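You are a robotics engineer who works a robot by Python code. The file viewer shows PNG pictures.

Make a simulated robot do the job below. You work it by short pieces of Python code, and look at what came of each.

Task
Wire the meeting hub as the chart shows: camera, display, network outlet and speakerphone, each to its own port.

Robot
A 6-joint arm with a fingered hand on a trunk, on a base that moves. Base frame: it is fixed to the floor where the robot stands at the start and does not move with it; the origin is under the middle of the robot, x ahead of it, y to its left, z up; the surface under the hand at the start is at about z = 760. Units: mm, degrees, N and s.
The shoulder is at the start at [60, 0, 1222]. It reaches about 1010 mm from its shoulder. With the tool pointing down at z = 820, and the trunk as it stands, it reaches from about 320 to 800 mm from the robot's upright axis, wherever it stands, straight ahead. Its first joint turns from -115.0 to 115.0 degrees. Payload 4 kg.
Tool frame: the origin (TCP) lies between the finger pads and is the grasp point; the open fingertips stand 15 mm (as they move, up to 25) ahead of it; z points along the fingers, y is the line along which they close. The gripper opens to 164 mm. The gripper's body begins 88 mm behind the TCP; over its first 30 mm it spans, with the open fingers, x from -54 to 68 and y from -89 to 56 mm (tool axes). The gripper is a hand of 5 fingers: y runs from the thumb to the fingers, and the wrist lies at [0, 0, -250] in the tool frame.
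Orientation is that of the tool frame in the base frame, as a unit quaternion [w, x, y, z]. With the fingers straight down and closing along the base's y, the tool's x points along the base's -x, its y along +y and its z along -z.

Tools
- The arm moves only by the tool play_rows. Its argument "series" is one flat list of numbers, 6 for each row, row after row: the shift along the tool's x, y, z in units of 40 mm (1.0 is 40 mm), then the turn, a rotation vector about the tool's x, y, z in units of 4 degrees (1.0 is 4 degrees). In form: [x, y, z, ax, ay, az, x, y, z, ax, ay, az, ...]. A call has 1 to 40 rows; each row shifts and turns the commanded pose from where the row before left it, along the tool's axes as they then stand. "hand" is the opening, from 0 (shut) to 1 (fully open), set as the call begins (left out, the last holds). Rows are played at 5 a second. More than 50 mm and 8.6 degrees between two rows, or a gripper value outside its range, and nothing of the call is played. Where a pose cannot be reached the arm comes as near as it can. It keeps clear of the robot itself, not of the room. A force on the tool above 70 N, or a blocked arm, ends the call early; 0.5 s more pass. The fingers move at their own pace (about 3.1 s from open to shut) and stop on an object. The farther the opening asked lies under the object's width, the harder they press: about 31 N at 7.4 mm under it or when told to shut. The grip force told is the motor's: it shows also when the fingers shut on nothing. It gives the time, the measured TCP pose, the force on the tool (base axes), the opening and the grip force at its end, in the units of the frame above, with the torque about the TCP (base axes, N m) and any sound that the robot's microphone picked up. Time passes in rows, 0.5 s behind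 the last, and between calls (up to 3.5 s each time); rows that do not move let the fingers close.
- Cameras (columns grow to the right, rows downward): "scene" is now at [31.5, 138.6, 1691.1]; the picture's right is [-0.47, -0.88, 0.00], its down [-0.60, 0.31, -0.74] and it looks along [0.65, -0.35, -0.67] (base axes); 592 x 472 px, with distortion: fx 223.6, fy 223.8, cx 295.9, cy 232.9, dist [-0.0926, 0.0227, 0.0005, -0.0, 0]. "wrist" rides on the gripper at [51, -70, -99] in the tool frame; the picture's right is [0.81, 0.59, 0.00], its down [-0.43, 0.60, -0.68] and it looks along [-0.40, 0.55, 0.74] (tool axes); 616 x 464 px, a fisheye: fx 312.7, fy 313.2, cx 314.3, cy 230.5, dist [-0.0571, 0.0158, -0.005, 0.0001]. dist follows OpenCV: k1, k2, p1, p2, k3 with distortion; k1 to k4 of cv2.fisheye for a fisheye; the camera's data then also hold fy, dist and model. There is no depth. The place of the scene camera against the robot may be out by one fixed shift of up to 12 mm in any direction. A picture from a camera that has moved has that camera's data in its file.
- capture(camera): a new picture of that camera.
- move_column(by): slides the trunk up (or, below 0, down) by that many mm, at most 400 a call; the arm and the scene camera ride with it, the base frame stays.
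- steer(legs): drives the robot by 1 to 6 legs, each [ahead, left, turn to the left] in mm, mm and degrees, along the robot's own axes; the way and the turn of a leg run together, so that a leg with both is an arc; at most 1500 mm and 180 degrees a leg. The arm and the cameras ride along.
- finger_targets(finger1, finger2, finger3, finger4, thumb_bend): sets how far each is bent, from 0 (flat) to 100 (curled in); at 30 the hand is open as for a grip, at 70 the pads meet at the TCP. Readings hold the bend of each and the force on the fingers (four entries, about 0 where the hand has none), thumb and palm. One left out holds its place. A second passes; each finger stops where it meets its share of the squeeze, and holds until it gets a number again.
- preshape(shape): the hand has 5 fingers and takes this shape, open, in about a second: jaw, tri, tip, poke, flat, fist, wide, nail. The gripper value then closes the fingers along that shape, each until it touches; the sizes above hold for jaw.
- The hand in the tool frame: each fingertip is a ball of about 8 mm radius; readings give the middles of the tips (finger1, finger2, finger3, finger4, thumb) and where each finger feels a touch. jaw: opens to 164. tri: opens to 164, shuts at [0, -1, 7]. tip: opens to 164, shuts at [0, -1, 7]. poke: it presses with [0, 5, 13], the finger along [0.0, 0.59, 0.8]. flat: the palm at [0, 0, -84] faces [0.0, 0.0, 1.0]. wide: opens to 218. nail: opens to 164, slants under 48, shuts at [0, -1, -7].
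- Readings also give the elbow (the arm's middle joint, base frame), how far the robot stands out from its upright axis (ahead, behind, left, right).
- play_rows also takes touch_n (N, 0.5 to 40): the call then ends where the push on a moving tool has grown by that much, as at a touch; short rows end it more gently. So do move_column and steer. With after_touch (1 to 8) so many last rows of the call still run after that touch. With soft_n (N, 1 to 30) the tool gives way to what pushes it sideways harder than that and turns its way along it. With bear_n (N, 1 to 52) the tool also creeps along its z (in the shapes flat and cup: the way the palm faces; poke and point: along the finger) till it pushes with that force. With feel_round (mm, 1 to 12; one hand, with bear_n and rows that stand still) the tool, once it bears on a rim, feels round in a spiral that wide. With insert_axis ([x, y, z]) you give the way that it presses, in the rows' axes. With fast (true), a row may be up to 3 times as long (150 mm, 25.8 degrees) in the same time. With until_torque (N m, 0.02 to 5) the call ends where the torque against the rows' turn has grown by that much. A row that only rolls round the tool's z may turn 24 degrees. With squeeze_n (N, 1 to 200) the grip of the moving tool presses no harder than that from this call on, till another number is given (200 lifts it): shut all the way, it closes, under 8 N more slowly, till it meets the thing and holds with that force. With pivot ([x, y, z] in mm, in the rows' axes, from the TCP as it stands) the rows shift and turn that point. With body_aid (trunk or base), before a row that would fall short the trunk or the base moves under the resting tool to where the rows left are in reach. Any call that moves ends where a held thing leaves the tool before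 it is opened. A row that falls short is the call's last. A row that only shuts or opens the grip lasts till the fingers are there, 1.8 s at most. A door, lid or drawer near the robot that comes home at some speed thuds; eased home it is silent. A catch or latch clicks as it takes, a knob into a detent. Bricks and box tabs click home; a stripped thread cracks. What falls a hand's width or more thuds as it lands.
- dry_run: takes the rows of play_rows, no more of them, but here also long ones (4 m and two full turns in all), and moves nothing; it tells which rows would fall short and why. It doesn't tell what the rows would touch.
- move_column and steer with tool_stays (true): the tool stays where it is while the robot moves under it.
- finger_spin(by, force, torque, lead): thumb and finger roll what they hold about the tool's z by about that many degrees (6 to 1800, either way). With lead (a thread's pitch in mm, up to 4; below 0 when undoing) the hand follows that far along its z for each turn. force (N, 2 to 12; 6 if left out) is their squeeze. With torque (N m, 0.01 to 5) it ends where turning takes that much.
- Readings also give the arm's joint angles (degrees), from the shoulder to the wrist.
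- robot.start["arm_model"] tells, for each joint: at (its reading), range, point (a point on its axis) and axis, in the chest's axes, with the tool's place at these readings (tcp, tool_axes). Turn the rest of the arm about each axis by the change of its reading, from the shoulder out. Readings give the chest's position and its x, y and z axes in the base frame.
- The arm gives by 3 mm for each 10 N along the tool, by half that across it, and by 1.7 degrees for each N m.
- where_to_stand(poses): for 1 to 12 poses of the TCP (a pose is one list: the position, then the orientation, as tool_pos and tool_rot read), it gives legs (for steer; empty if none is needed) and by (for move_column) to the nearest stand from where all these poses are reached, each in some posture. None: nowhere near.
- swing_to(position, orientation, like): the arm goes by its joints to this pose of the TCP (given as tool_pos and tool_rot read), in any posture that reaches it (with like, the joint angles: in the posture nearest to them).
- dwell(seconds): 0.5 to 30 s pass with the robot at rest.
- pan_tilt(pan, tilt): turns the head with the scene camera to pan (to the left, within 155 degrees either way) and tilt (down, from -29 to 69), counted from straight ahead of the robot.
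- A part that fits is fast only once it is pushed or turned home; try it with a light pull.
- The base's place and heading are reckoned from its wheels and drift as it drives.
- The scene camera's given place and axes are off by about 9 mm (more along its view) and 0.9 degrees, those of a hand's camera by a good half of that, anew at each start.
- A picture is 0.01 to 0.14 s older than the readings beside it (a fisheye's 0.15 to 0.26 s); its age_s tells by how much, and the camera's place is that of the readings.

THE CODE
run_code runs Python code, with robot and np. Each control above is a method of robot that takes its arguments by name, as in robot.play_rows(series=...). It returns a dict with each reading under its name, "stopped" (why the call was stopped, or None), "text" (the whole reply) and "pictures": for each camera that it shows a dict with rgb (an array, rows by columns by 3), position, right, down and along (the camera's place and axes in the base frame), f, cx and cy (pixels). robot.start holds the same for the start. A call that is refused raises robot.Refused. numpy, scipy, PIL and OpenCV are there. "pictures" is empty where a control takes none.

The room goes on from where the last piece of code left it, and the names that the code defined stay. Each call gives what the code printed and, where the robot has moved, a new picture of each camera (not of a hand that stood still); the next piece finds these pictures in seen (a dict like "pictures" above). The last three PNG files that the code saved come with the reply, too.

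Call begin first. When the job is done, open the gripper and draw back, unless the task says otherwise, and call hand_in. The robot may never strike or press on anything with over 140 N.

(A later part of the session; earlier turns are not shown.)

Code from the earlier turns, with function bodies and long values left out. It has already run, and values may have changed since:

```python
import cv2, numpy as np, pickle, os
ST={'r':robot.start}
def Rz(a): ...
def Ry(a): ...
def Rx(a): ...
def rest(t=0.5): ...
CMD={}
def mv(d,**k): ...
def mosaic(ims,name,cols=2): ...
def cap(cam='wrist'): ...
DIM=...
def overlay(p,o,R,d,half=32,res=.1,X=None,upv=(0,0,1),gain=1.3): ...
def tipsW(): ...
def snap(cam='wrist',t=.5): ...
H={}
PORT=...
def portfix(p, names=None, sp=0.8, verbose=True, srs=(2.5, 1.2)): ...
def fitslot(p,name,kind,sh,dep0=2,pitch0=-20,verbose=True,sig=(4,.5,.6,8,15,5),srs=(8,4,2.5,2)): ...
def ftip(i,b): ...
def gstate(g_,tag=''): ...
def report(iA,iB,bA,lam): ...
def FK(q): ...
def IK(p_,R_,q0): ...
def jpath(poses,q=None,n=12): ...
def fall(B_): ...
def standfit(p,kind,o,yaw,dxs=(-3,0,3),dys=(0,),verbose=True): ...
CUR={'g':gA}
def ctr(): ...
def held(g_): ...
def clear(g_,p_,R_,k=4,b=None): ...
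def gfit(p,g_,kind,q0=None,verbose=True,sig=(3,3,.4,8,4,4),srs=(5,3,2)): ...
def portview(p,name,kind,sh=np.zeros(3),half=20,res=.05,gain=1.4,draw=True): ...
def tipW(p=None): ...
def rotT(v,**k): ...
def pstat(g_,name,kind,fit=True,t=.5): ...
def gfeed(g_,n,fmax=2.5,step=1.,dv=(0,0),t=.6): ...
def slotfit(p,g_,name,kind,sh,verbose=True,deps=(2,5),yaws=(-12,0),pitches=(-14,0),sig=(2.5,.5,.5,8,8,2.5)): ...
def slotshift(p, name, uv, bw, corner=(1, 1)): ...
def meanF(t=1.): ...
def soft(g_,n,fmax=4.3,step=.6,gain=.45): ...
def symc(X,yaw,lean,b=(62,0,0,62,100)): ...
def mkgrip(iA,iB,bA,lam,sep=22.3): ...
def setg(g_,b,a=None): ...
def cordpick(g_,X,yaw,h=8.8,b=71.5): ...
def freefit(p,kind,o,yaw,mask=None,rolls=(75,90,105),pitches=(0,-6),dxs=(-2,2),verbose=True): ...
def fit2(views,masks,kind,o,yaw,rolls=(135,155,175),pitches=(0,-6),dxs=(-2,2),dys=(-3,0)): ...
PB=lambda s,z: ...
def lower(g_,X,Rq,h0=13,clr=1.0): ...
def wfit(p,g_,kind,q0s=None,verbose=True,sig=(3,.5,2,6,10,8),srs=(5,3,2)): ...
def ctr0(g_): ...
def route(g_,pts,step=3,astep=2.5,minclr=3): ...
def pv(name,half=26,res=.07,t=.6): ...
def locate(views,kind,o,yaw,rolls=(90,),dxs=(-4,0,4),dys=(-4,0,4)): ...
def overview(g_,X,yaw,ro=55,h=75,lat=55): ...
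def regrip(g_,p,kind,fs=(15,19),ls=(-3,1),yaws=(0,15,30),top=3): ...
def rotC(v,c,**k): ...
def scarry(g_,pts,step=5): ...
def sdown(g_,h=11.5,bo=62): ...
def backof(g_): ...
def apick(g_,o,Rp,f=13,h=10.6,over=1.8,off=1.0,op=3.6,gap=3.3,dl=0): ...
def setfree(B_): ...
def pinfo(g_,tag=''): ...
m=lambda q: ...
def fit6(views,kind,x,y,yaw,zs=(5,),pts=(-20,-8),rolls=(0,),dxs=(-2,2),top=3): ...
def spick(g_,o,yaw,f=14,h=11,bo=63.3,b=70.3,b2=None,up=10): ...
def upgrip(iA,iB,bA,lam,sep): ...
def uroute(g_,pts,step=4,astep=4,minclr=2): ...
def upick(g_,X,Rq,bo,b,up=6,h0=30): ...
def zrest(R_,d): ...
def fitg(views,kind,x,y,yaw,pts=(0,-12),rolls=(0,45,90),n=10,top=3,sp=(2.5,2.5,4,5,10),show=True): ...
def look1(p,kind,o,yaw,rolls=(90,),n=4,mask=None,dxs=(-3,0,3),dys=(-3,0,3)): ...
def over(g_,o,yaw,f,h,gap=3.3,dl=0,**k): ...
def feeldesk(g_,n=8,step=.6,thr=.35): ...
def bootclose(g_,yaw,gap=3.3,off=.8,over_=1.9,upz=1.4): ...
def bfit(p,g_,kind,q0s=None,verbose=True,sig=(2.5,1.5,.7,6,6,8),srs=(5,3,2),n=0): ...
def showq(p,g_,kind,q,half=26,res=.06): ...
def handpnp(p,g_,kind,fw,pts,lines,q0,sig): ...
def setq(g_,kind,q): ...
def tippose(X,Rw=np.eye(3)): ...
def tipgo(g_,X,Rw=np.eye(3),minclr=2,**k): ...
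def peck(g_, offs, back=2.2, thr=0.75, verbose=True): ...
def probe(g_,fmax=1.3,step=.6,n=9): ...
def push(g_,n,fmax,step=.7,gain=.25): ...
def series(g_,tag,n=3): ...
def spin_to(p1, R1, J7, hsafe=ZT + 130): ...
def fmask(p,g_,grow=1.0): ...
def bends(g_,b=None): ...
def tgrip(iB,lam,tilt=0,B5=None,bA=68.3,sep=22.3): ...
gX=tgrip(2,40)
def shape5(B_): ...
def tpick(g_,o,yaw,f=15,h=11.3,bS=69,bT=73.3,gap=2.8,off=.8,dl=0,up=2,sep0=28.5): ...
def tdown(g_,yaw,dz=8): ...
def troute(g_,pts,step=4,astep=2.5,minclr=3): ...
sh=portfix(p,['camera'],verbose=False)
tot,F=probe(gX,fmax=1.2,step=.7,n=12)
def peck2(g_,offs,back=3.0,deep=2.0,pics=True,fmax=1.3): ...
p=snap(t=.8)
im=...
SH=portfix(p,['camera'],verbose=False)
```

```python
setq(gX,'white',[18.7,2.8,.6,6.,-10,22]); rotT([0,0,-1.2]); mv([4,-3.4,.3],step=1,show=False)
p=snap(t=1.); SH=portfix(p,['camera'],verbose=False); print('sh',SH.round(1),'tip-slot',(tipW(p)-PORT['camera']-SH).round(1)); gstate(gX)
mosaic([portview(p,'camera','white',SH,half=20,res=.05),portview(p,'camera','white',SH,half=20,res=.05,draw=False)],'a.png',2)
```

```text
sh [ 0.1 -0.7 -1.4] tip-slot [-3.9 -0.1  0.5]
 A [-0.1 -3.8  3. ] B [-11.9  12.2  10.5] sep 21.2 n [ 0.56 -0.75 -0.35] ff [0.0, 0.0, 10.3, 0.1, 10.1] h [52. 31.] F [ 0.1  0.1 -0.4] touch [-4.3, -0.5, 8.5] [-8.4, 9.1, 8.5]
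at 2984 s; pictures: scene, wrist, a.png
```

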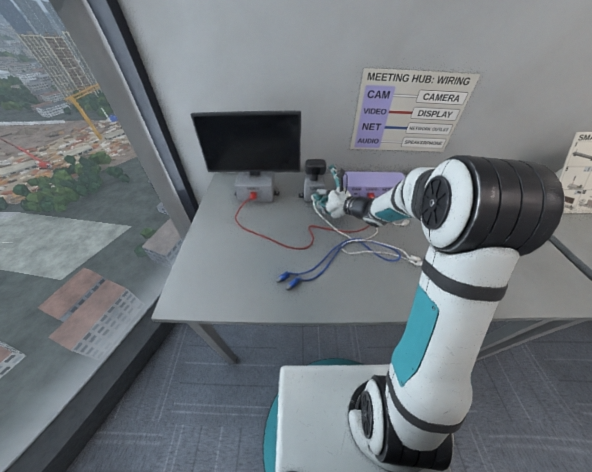

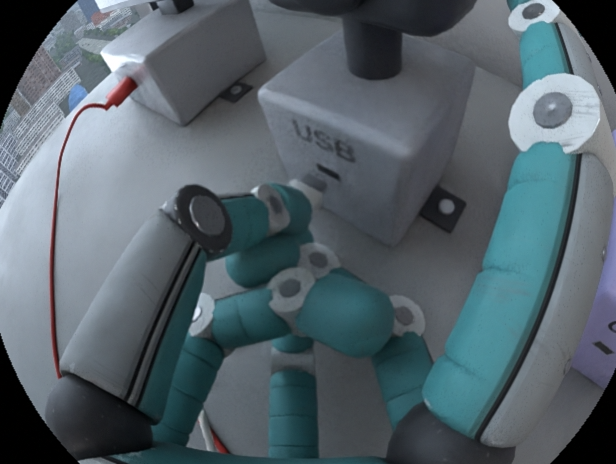

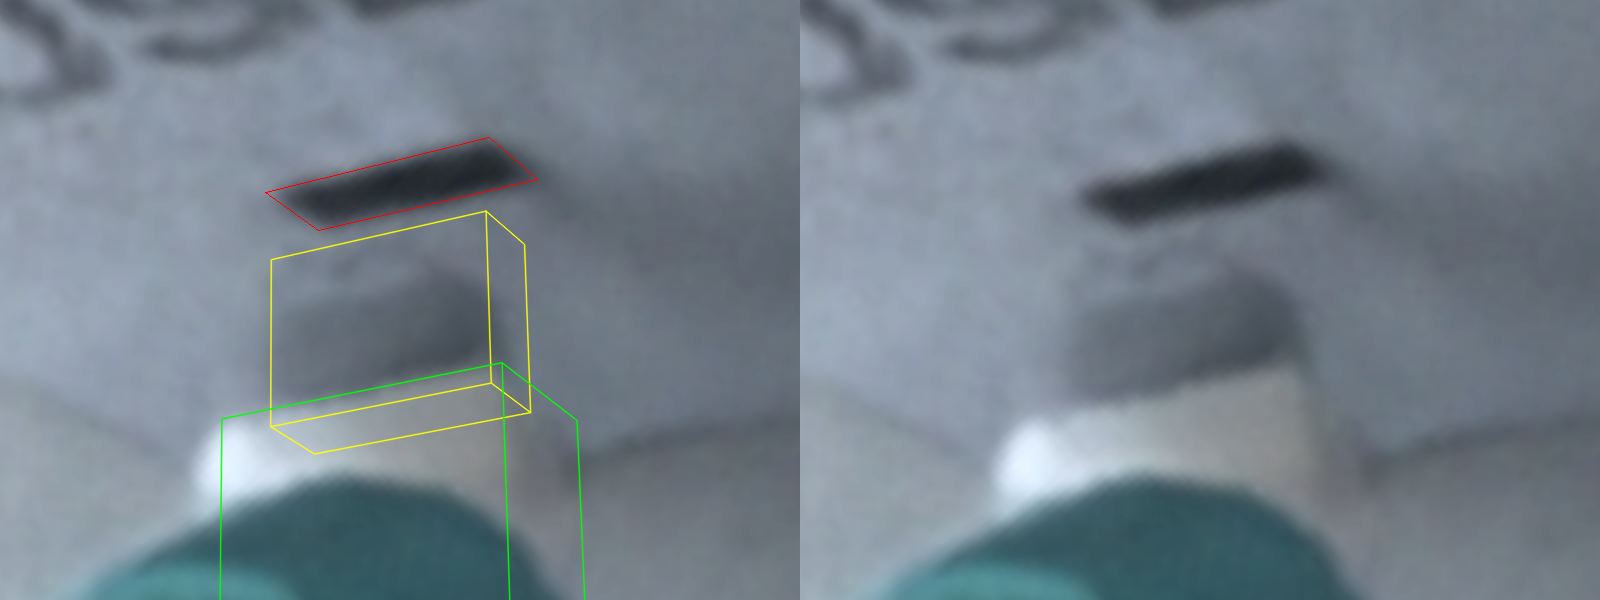

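```python
import inspect
p=cap(); gstate(gX,'now'); print('tip',(tipW()-PORT['camera']-SH).round(1), CMD['p'])
from PIL import Image
Image.fromarray(p['rgb']).resize((1232,928),Image.LANCZOS).save('w.png')
mosaic([portview(p,'camera','white',SH,half=20,res=.05,draw=False),portview(p,'camera','white',SH,half=20,res=.05,draw=True)],'a.png',2)
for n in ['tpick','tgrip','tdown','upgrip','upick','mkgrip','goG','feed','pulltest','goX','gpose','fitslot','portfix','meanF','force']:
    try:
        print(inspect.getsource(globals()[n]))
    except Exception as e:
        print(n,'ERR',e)
```

```text
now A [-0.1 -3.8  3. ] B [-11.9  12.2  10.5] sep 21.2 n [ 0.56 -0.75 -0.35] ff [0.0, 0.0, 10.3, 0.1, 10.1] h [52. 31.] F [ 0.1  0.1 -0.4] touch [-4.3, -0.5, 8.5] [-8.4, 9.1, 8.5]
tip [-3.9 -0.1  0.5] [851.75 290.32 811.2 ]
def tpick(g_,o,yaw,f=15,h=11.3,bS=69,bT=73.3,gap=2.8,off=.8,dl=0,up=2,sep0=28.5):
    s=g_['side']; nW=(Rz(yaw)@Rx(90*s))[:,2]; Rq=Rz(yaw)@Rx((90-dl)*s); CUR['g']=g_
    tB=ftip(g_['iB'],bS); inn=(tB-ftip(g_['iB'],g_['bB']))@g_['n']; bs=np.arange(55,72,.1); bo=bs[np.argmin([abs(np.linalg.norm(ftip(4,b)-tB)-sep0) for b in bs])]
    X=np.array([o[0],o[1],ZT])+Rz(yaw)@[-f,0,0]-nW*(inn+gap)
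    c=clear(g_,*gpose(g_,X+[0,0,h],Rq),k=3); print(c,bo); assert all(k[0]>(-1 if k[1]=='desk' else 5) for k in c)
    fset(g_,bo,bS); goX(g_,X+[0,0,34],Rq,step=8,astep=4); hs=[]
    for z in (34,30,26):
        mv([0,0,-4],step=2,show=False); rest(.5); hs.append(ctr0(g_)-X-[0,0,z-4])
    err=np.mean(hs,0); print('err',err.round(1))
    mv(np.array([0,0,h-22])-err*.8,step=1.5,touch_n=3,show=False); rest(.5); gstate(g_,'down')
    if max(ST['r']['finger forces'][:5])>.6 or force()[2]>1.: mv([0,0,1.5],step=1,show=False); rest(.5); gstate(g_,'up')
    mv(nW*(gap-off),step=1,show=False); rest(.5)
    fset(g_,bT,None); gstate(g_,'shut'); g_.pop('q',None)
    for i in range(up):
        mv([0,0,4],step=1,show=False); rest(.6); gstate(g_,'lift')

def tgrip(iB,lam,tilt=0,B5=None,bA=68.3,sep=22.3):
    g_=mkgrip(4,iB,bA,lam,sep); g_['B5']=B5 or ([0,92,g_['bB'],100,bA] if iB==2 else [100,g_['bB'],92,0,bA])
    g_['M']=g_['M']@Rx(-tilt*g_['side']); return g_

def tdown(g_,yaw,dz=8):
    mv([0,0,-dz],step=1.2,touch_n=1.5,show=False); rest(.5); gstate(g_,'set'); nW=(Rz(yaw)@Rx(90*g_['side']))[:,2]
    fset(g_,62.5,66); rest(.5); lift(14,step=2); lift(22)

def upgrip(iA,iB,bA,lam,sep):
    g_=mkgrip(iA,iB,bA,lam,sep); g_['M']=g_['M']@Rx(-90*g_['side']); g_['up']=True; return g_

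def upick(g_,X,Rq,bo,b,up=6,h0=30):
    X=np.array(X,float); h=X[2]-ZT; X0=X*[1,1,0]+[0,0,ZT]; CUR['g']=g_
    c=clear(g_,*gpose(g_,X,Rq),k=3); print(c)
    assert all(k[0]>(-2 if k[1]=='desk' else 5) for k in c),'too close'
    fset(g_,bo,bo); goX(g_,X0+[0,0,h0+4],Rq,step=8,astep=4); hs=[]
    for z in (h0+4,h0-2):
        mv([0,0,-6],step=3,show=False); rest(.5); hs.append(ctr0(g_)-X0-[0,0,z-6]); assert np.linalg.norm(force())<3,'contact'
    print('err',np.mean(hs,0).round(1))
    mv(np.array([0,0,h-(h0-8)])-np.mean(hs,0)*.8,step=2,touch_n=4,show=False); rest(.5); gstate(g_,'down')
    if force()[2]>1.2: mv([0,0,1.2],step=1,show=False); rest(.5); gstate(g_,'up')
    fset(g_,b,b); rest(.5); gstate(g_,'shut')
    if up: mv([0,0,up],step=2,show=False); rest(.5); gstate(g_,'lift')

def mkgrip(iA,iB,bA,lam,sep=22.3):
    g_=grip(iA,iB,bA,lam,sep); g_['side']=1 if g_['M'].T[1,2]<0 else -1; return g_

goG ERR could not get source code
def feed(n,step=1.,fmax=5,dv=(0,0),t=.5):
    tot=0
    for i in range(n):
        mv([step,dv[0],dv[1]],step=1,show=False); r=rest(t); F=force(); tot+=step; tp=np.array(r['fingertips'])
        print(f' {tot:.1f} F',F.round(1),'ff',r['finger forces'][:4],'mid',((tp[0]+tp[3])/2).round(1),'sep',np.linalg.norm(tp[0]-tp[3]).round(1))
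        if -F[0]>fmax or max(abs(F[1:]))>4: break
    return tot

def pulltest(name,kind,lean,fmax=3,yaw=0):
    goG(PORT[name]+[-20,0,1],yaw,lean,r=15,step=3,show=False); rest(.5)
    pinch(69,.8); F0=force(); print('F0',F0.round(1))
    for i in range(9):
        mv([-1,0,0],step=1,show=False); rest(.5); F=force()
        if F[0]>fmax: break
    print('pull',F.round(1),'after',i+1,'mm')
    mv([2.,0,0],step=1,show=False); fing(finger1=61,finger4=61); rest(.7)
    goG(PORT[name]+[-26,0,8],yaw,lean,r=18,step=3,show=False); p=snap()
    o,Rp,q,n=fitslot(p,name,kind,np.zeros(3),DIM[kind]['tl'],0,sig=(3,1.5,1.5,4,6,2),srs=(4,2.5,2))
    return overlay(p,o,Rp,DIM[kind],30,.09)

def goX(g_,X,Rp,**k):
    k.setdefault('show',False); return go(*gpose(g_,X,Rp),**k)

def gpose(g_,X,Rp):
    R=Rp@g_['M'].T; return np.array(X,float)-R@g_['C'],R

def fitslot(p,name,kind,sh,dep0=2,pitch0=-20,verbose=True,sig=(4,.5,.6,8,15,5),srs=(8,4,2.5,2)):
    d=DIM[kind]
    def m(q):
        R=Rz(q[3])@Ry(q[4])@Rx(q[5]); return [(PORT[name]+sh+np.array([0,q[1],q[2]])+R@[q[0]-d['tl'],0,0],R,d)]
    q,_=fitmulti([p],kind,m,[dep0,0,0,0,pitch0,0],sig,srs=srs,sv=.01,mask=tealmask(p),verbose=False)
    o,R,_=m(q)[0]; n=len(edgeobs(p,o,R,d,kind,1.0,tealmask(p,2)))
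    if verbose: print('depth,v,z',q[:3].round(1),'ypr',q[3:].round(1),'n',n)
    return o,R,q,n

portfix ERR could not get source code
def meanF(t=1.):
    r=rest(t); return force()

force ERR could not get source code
at 2984 s; pictures: w.png, a.png
```

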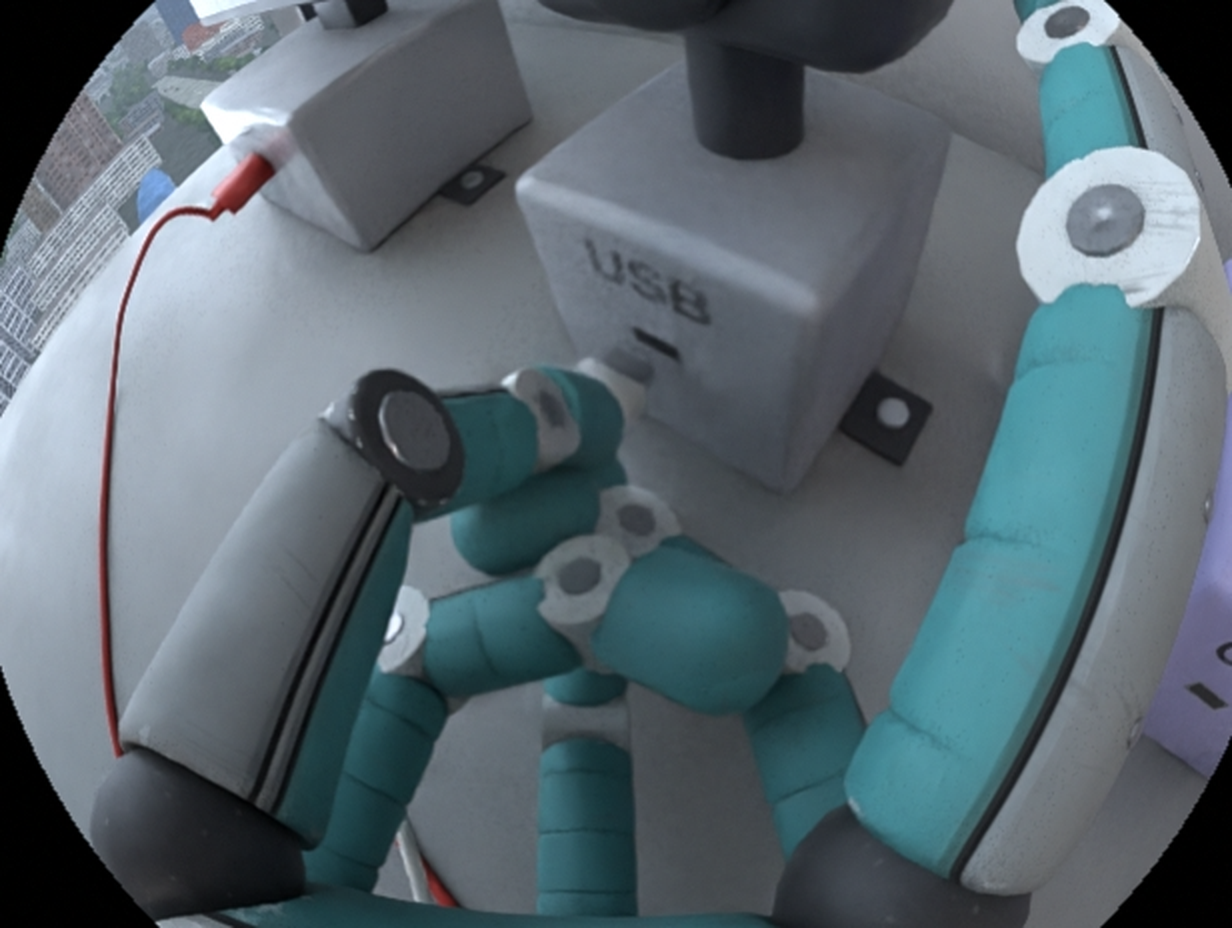

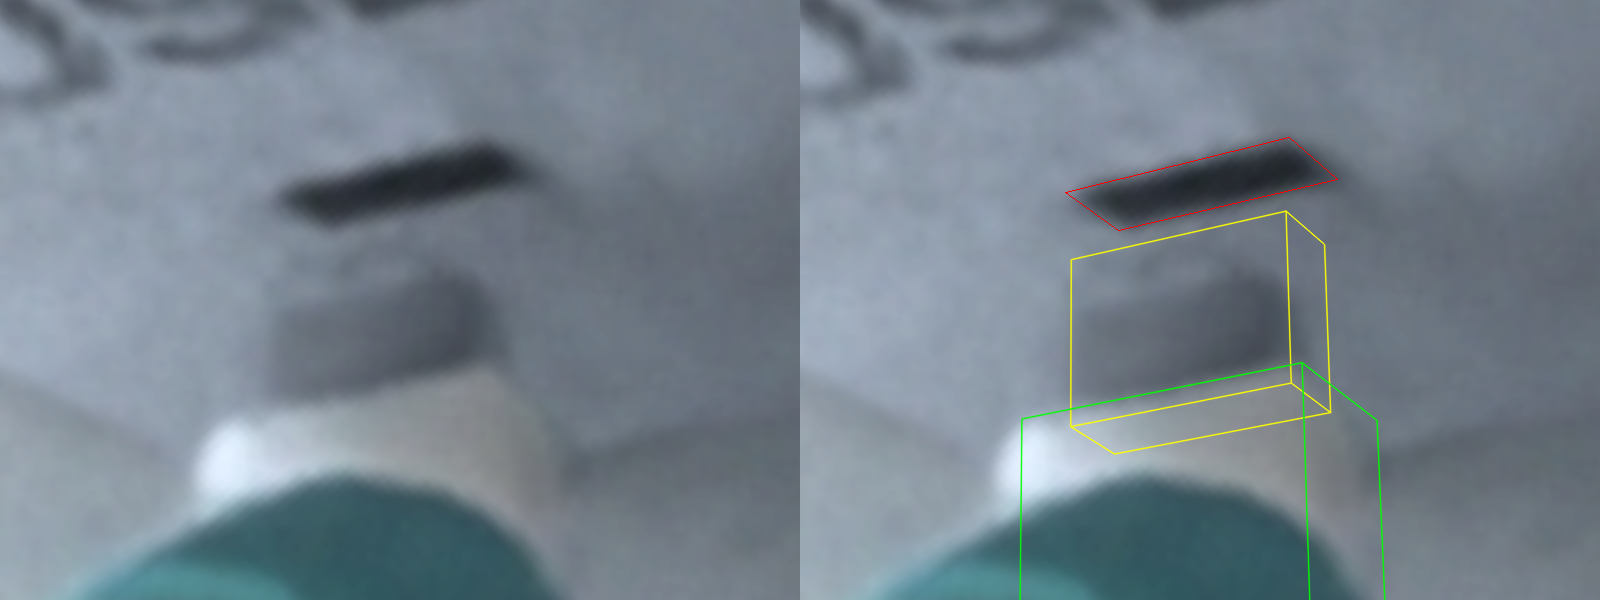

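```python
u0=CMD['p'][0]
ims=[]
def pic(name=None,half=18,res=.06,draw=False):
    p=cap(); return portview(p,name or CUR['port'],H['kind'],SH,half=half,res=res,draw=draw)
for k in range(3):
    tot,F=probe(gX,fmax=1.,step=.4,n=5); print(k,'u',round(CMD['p'][0]-u0,1),F.round(1),'tip',(tipW()-PORT['camera']-SH).round(1)); ims.append(pic())
    if -F[0]>1: break
mosaic(ims,'a.png',3); gstate(gX)
```

```text
0 u 2.0 [ 0.2  0.2 -0.3] tip [-2.1 -0.1  1.7]
1 u 3.2 [-2.1 -0.2  0.3] tip [-1.5 -0.9  1.3]
 A [-0.1 -3.8  3. ] B [-11.9  12.2  10.5] sep 21.2 n [ 0.56 -0.75 -0.35] ff [0.0, 0.1, 10.4, 0.0, 10.2] h [52.8 31.8] F [-2.1 -0.2  0.3] touch [-4.4, 0.3, 7.8] [-8.6, 7.8, 9.0]
at 2992 s; pictures: scene, wrist, a.png
```

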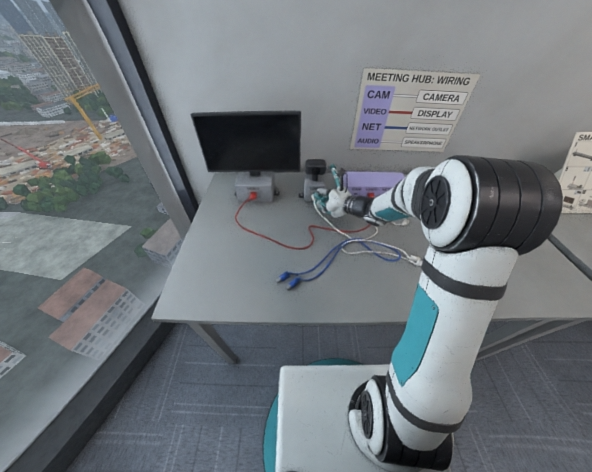

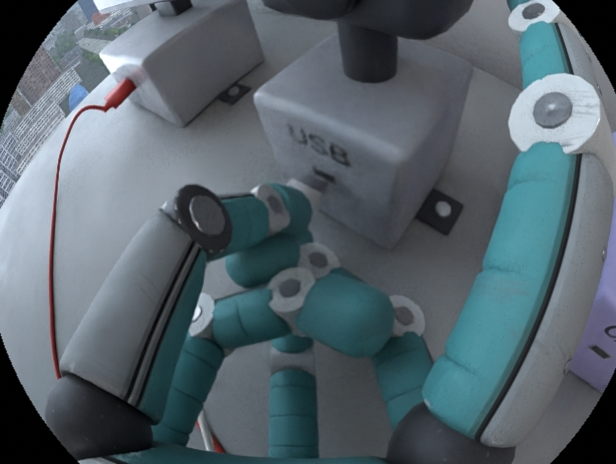

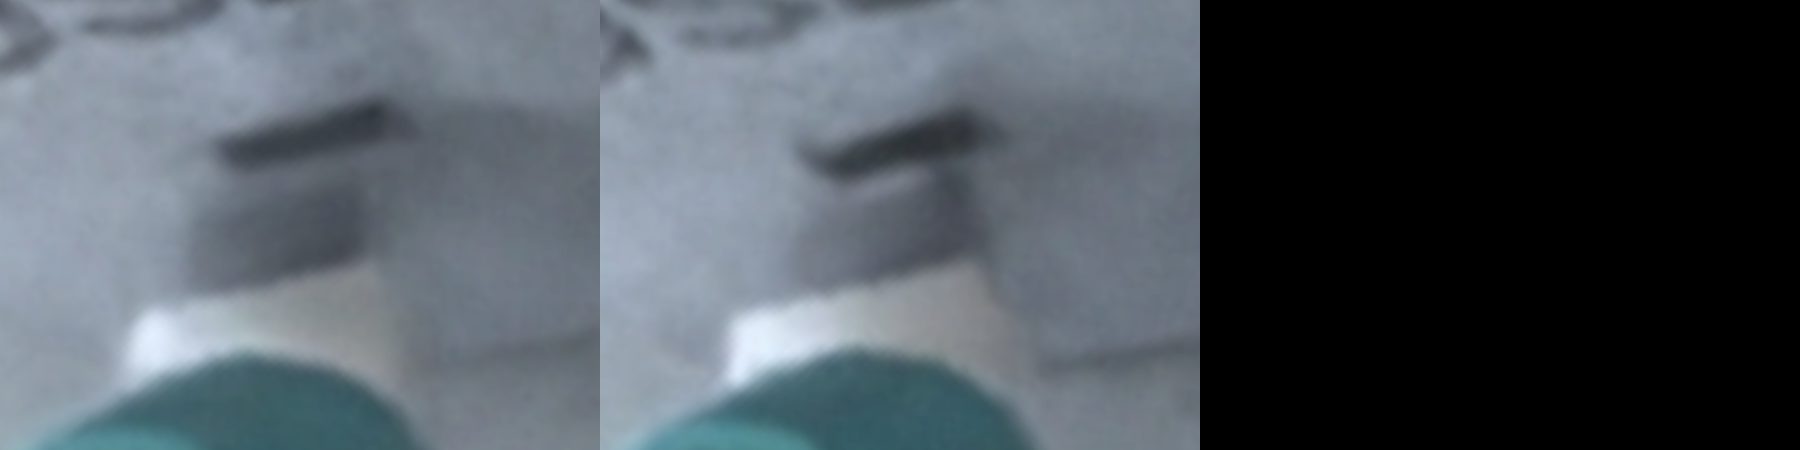

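```python
ims=[pic()]
mv([-2.5,0,0],step=.8,show=False); mv([0,0.3,3],step=.8,show=False); rest(.6); ims.append(pic())
for k in range(3):
    tot,F=probe(gX,fmax=1.,step=.4,n=5); print(k,'u',round(CMD['p'][0]-u0,1),F.round(1),'tip',(tipW()-PORT['camera']-SH).round(1)); ims.append(pic())
    if -F[0]>1: break
mosaic(ims,'a.png',3); gstate(gX)
```

```text
0 u 2.3 [-1.4 -0.5 -0.4] tip [-1.9  0.9  4.3]
 A [-0.1 -3.8  3. ] B [-11.9  12.2  10.5] sep 21.2 n [ 0.56 -0.75 -0.35] ff [0.0, 0.0, 10.6, 0.0, 10.0] h [55.8 34.8] F [-1.4 -0.5 -0.4] touch [-3.9, -0.5, 7.7] [-9.0, 7.3, 8.7]
at 2999 s; pictures: scene, wrist, a.png
```

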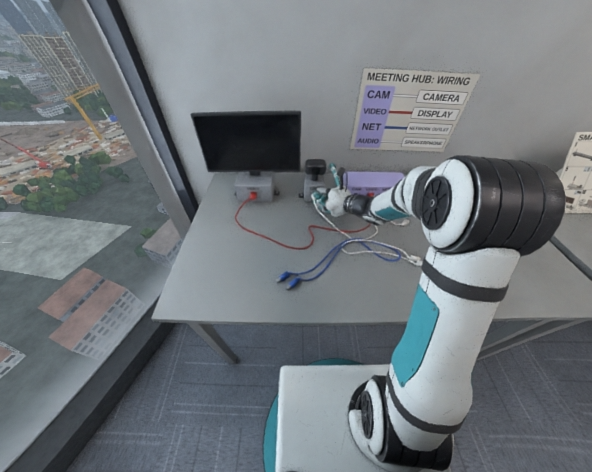

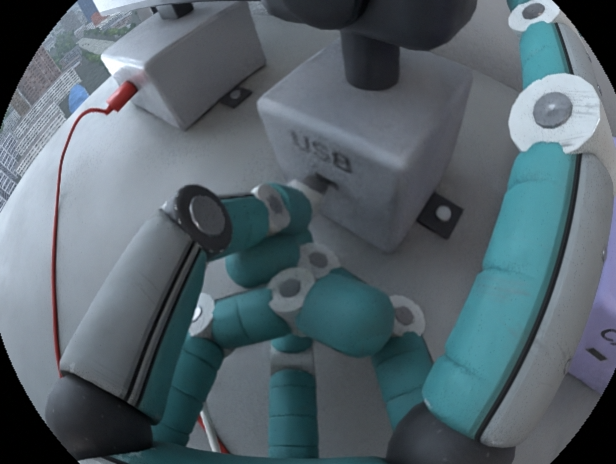

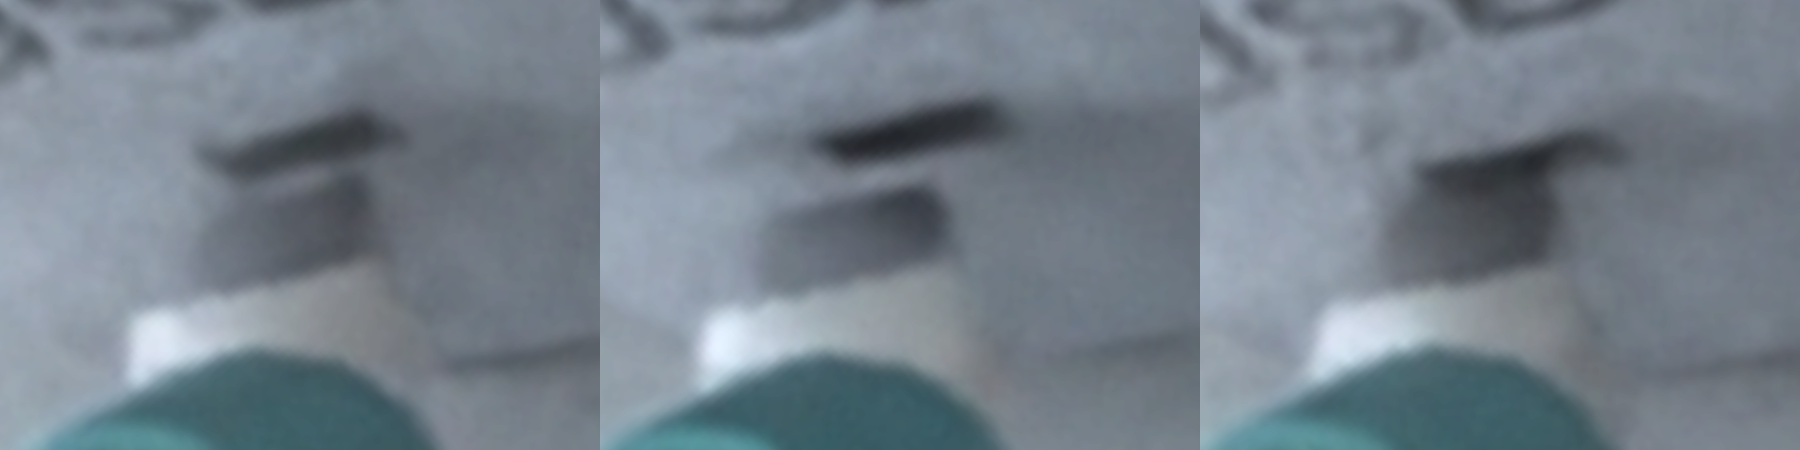

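```python
def trial(g_,dv,dz,back=2.4,fmax=1.,n=3):
    ims=[]
    mv([-back,0,0],step=.8,show=False); mv([0,dv,dz],step=.8,show=False); rest(.6); ims.append(pic())
    for k in range(n):
        tot,F=probe(g_,fmax=fmax,step=.4,n=5); print(k,'u',round(CMD['p'][0]-u0,1),F.round(1),'tip',(tipW()-PORT[CUR['port']]-SH).round(1)); ims.append(pic())
        if -F[0]>fmax: break
    return ims
ims=trial(gX,-2.3,0.2)
mosaic(ims,'a.png',3); gstate(gX)
```

```text
0 u 1.9 [-0.1  0.  -0.1] tip [-1.6 -0.5  3.8]
1 u 2.3 [-1.1 -0.4 -0.1] tip [-0.8 -2.8  4.8]
 A [-0.1 -3.8  3. ] B [-12.2  10.4  10. ] sep 19.9 n [ 0.61 -0.71 -0.35] ff [0.0, 0.1, 10.5, 0.1, 10.0] h [56.3 36.8] F [-1.1 -0.4 -0.1] touch [-4.1, 0.2, 8.3] [-9.0, 8.4, 8.4]
at 3007 s; pictures: scene, wrist, a.png
```

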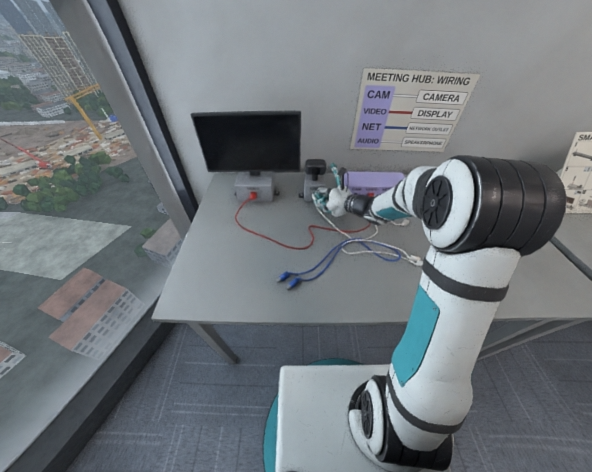

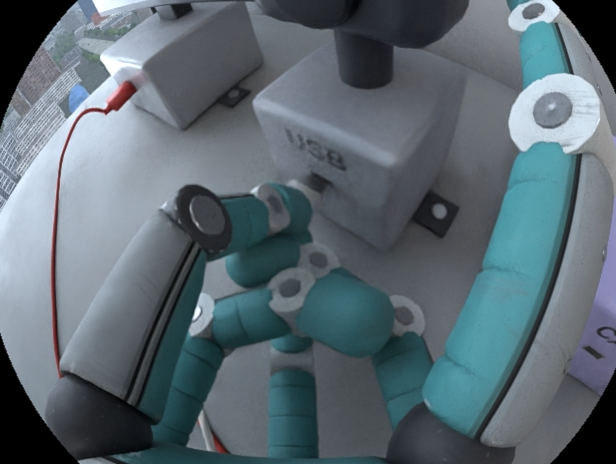

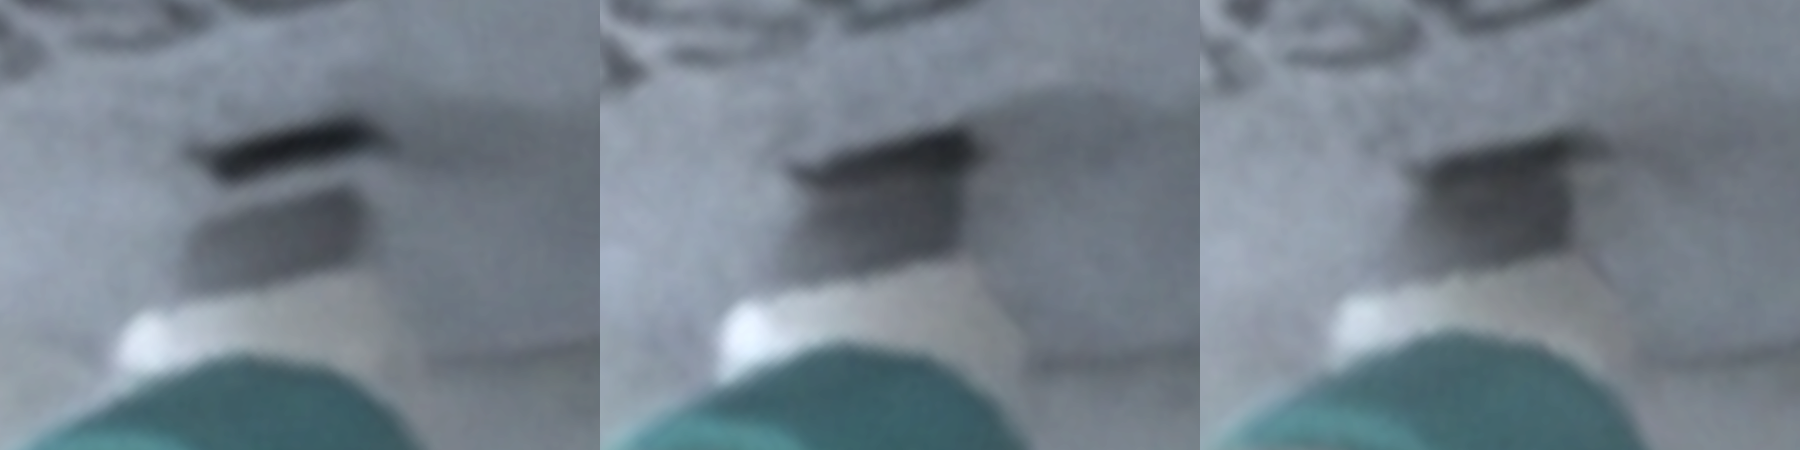

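```python
ims=trial(gX,-1.1,1.9)
mosaic(ims,'a.png',3); gstate(gX)
```

```text
0 u 1.9 [ 0.  -0.2 -0.4] tip [-1.3 -3.5  6.6]
1 u 2.7 [-1.1 -0.   0.2] tip [ 0.5 -2.6  6.7]
 A [-0.1 -3.8  3. ] B [-11.7  11.3  10. ] sep 20.3 n [ 0.57 -0.74 -0.35] ff [0.1, 0.1, 10.4, 0.1, 10.3] h [58.2 38.2] F [-1.1 -0.   0.2] touch [-3.8, 0.1, 8.0] [-8.7, 8.9, 8.5]
at 3016 s; pictures: scene, wrist, a.png
```

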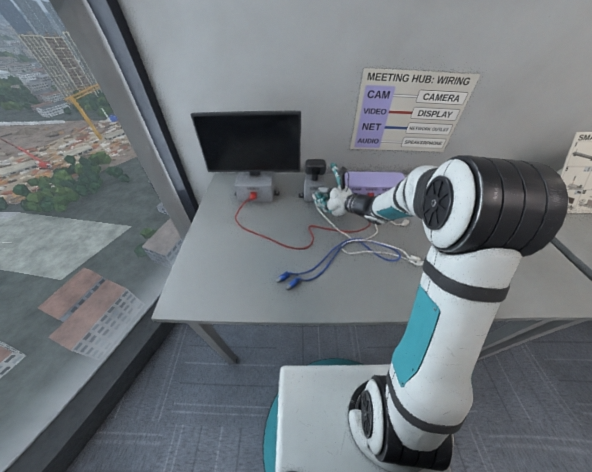

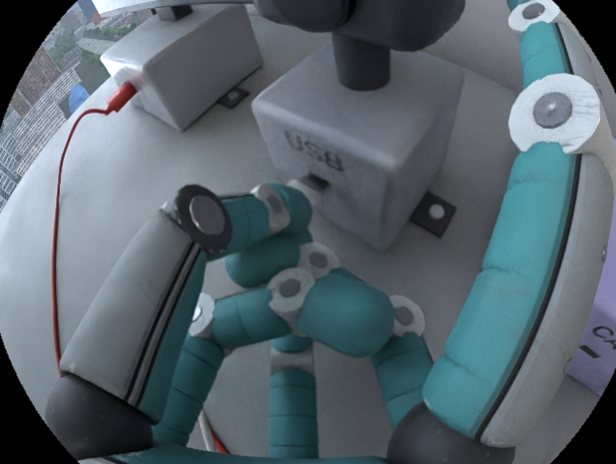

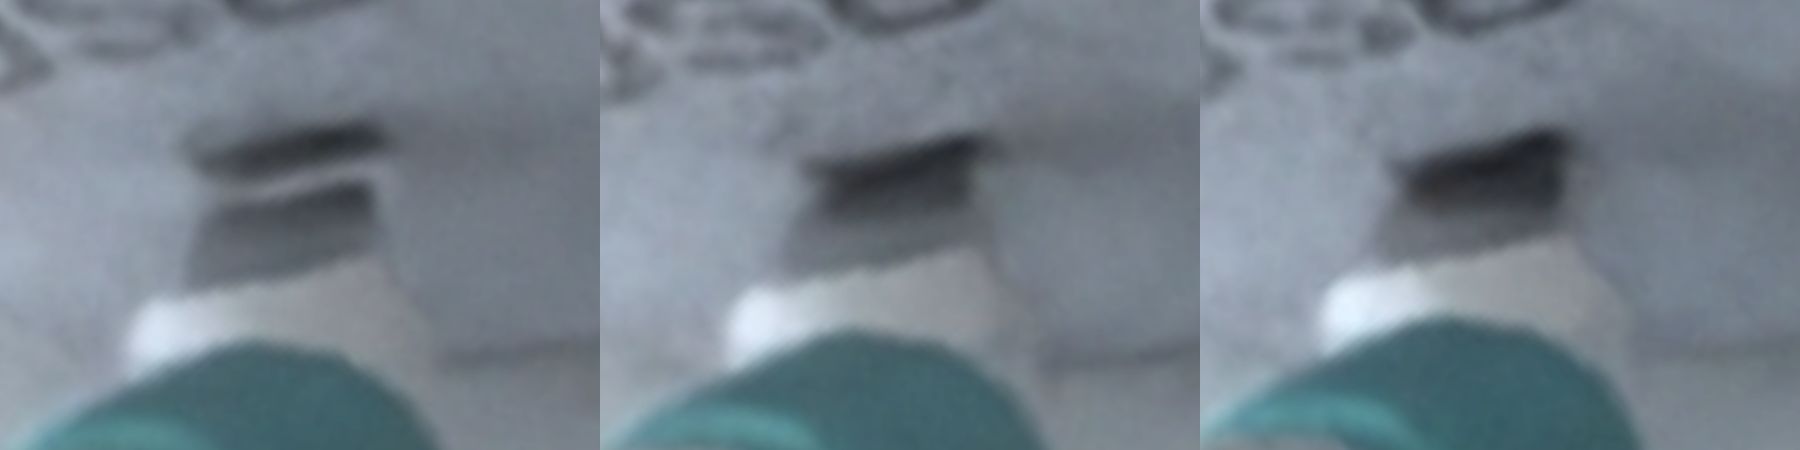

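```python
ims=trial(gX,-.9,2.3)
mosaic(ims,'a.png',3); gstate(gX)
```

```text
0 u 2.3 [-0.6 -0.2  0.6] tip [ 0.5 -4.3  8.6]
1 u 2.7 [-1.  -0.6 -0.6] tip [-0.8 -4.2  9.2]
 A [-0.1 -3.8  3. ] B [-11.9  10.9   9.9] sep 20.1 n [ 0.59 -0.73 -0.34] ff [0.0, 0.1, 10.5, 0.0, 10.0] h [60.7 41. ] F [-1.  -0.6 -0.6] touch [-4.0, -0.3, 7.7] [-9.5, 7.8, 8.9]
at 3025 s; pictures: scene, wrist, a.png
```

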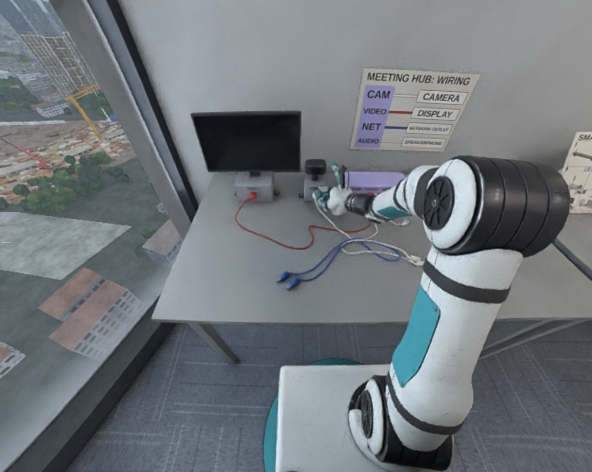

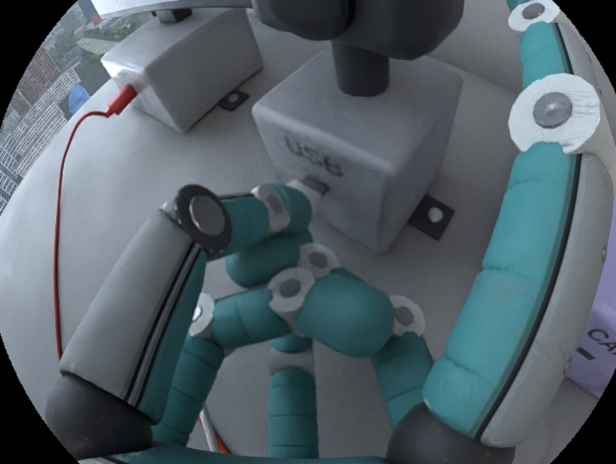

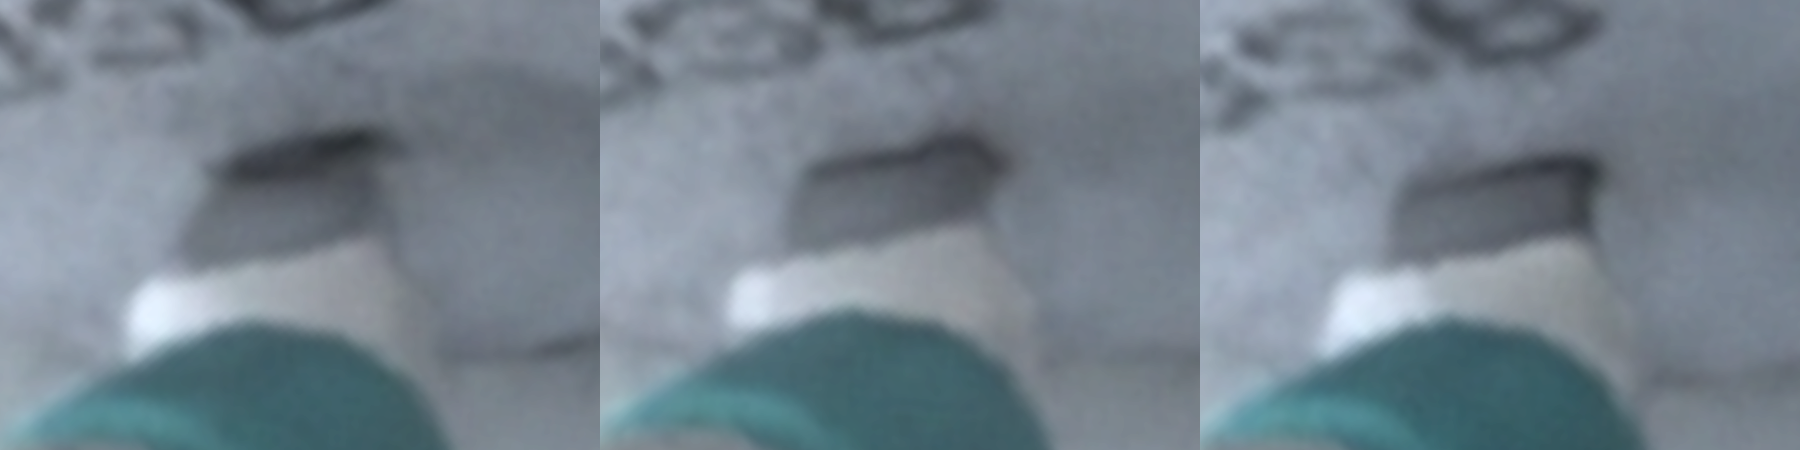

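```python
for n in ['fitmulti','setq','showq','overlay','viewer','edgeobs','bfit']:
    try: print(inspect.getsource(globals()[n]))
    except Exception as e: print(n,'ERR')
ps=[]; Ts=[]
for i in range(4):
    ps.append(snap(t=.5)); Ts.append(tipsW()[[4,2]])
Ts=np.mean(Ts,0); print('tips-slot',(Ts-PORT['camera']).round(1),'mid',(Ts.mean(0)-PORT['camera']).round(1))
ims=[]
for p in ps[:3]:
    o,Rp,q,n=fitslot(p,'camera','white',SH,0,18,sig=(.7,1.,1.,8,15,8)); ims.append(overlay(p,o,Rp,DIM['white'],20,.07))
mosaic(ims,'a.png',3)
```

```text
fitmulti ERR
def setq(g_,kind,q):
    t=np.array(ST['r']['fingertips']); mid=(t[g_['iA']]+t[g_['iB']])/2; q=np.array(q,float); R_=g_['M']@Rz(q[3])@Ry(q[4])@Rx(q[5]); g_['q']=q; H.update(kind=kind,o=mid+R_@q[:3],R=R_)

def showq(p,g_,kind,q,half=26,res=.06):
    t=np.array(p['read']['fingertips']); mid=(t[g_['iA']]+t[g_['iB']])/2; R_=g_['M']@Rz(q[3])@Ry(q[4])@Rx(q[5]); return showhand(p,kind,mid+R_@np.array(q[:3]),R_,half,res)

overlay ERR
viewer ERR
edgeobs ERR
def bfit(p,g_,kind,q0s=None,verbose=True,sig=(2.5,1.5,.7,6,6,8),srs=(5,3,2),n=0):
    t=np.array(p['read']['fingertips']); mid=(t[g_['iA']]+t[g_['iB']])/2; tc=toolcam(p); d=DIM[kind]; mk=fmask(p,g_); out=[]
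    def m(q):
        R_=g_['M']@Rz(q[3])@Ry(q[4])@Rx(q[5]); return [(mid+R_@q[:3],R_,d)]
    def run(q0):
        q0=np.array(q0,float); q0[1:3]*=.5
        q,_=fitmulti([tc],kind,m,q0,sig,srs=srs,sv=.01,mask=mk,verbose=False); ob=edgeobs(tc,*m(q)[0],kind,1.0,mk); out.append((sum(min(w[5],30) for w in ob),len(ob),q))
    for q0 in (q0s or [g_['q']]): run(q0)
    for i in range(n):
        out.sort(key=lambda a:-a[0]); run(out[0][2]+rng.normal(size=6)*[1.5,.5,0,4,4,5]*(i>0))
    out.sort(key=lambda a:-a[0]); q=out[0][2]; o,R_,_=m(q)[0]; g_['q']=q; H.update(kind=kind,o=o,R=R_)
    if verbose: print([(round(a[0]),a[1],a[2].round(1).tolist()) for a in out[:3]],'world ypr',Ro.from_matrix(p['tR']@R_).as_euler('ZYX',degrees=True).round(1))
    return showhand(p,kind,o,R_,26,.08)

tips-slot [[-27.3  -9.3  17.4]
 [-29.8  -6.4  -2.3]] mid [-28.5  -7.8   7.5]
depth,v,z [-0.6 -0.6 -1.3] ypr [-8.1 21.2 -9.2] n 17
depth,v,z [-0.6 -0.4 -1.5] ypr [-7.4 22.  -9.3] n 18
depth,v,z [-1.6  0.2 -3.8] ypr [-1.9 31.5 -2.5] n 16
at 3027 s; pictures: scene, wrist, a.png
```

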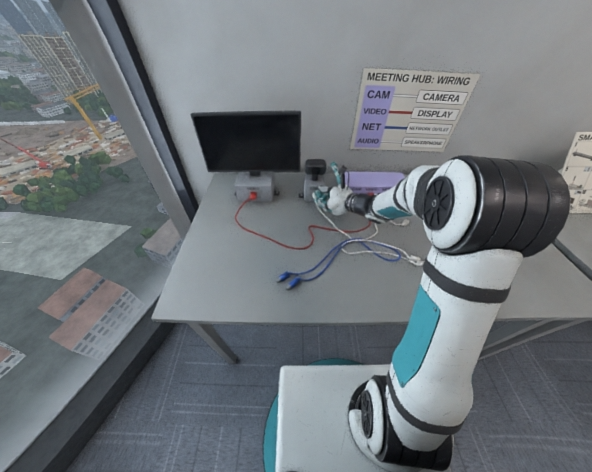

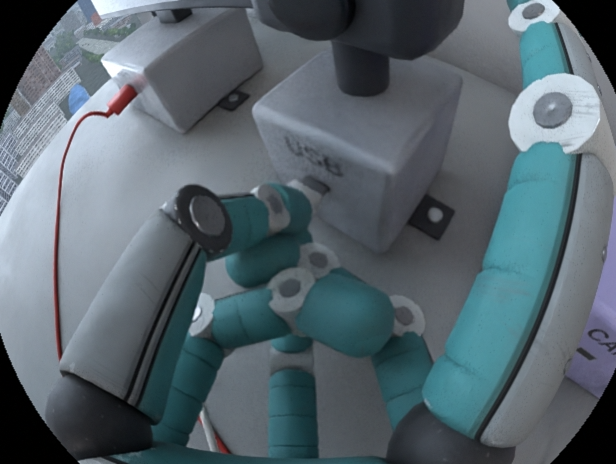

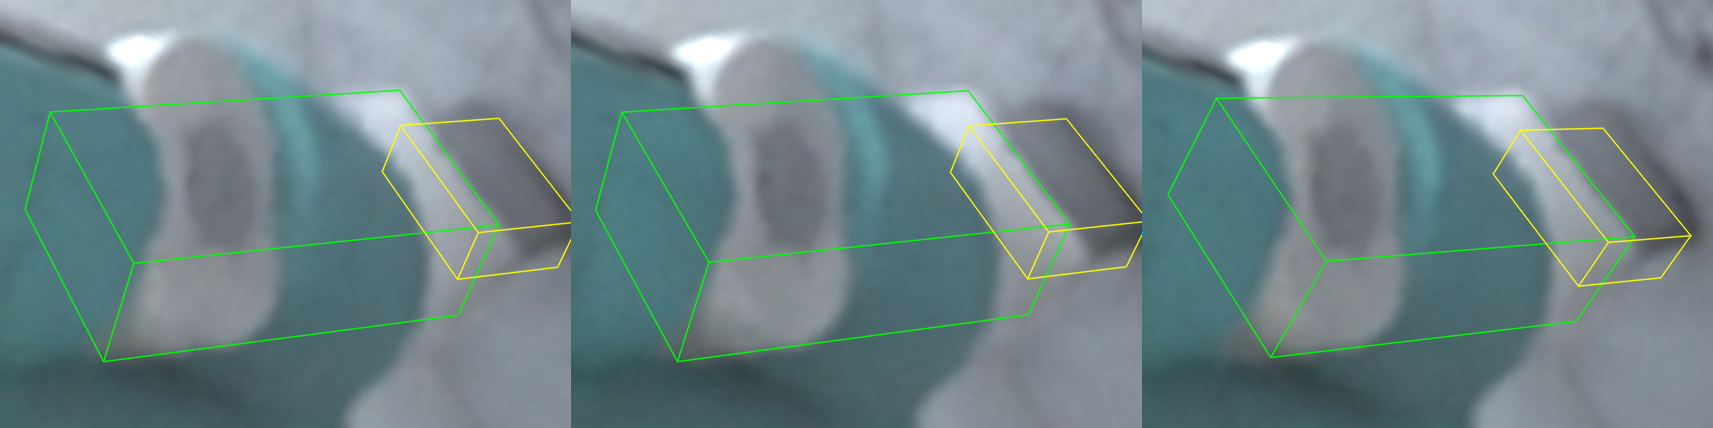

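```python
def pinH(R_w,off=(0,0,0),name=None):
    # redefine in-hand pose so that, at the commanded pose, the tip is at the slot+off with world orientation R_w
    name=name or CUR['port']; tl=DIM[H['kind']]['tl']; X=PORT[name]+SH+np.array(off,float)
    o=X-R_w@[tl,0,0]; H['o']=CMD['R'].T@(o-CMD['p']); H['R']=CMD['R'].T@R_w
def tipC():
    return CMD['p']+CMD['R']@(H['o']+H['R']@[DIM[H['kind']]['tl'],0,0])-PORT[CUR['port']]-SH
Hold=dict(H)
pinH(Rz(4)@Ry(14)@Rx(8),(0.3,.4,-.2))
mv([-4,0,0],step=1,show=False)
tipgo(gX,PORT['camera']+SH+[-4,0,0],step=1.5,astep=1.5); rest(.6); ims=[pic()]; gstate(gX); print(tipC())
mv([1.8,0,0],step=.6,show=False); rest(.6); ims.append(pic())
tot,F=probe(gX,fmax=1,step=.4,n=4); print(tipC().round(1),F.round(1)); ims.append(pic())
mosaic(ims,'a.png',3)
```

```text
[(5.1, 'desk', 'f3.1'), (6.1, 'camhead', 'f1.tip'), (25.4, 'cambase', 'f3.tip')]
 A [-0.1 -3.8  3. ] B [-11.9  10.9   9.9] sep 20.1 n [ 0.59 -0.73 -0.34] ff [0.1, 0.0, 10.3, 0.1, 10.1] h [53.3 33.3] F [-0.1 -0.5 -0.4] touch [-3.6, -0.5, 7.2] [-8.5, 7.1, 9.0]
[-4.  0.  0.]
[-0.6  0.   0. ] [-0.1 -0.1 -0.5]
at 3037 s; pictures: scene, wrist, a.png
```

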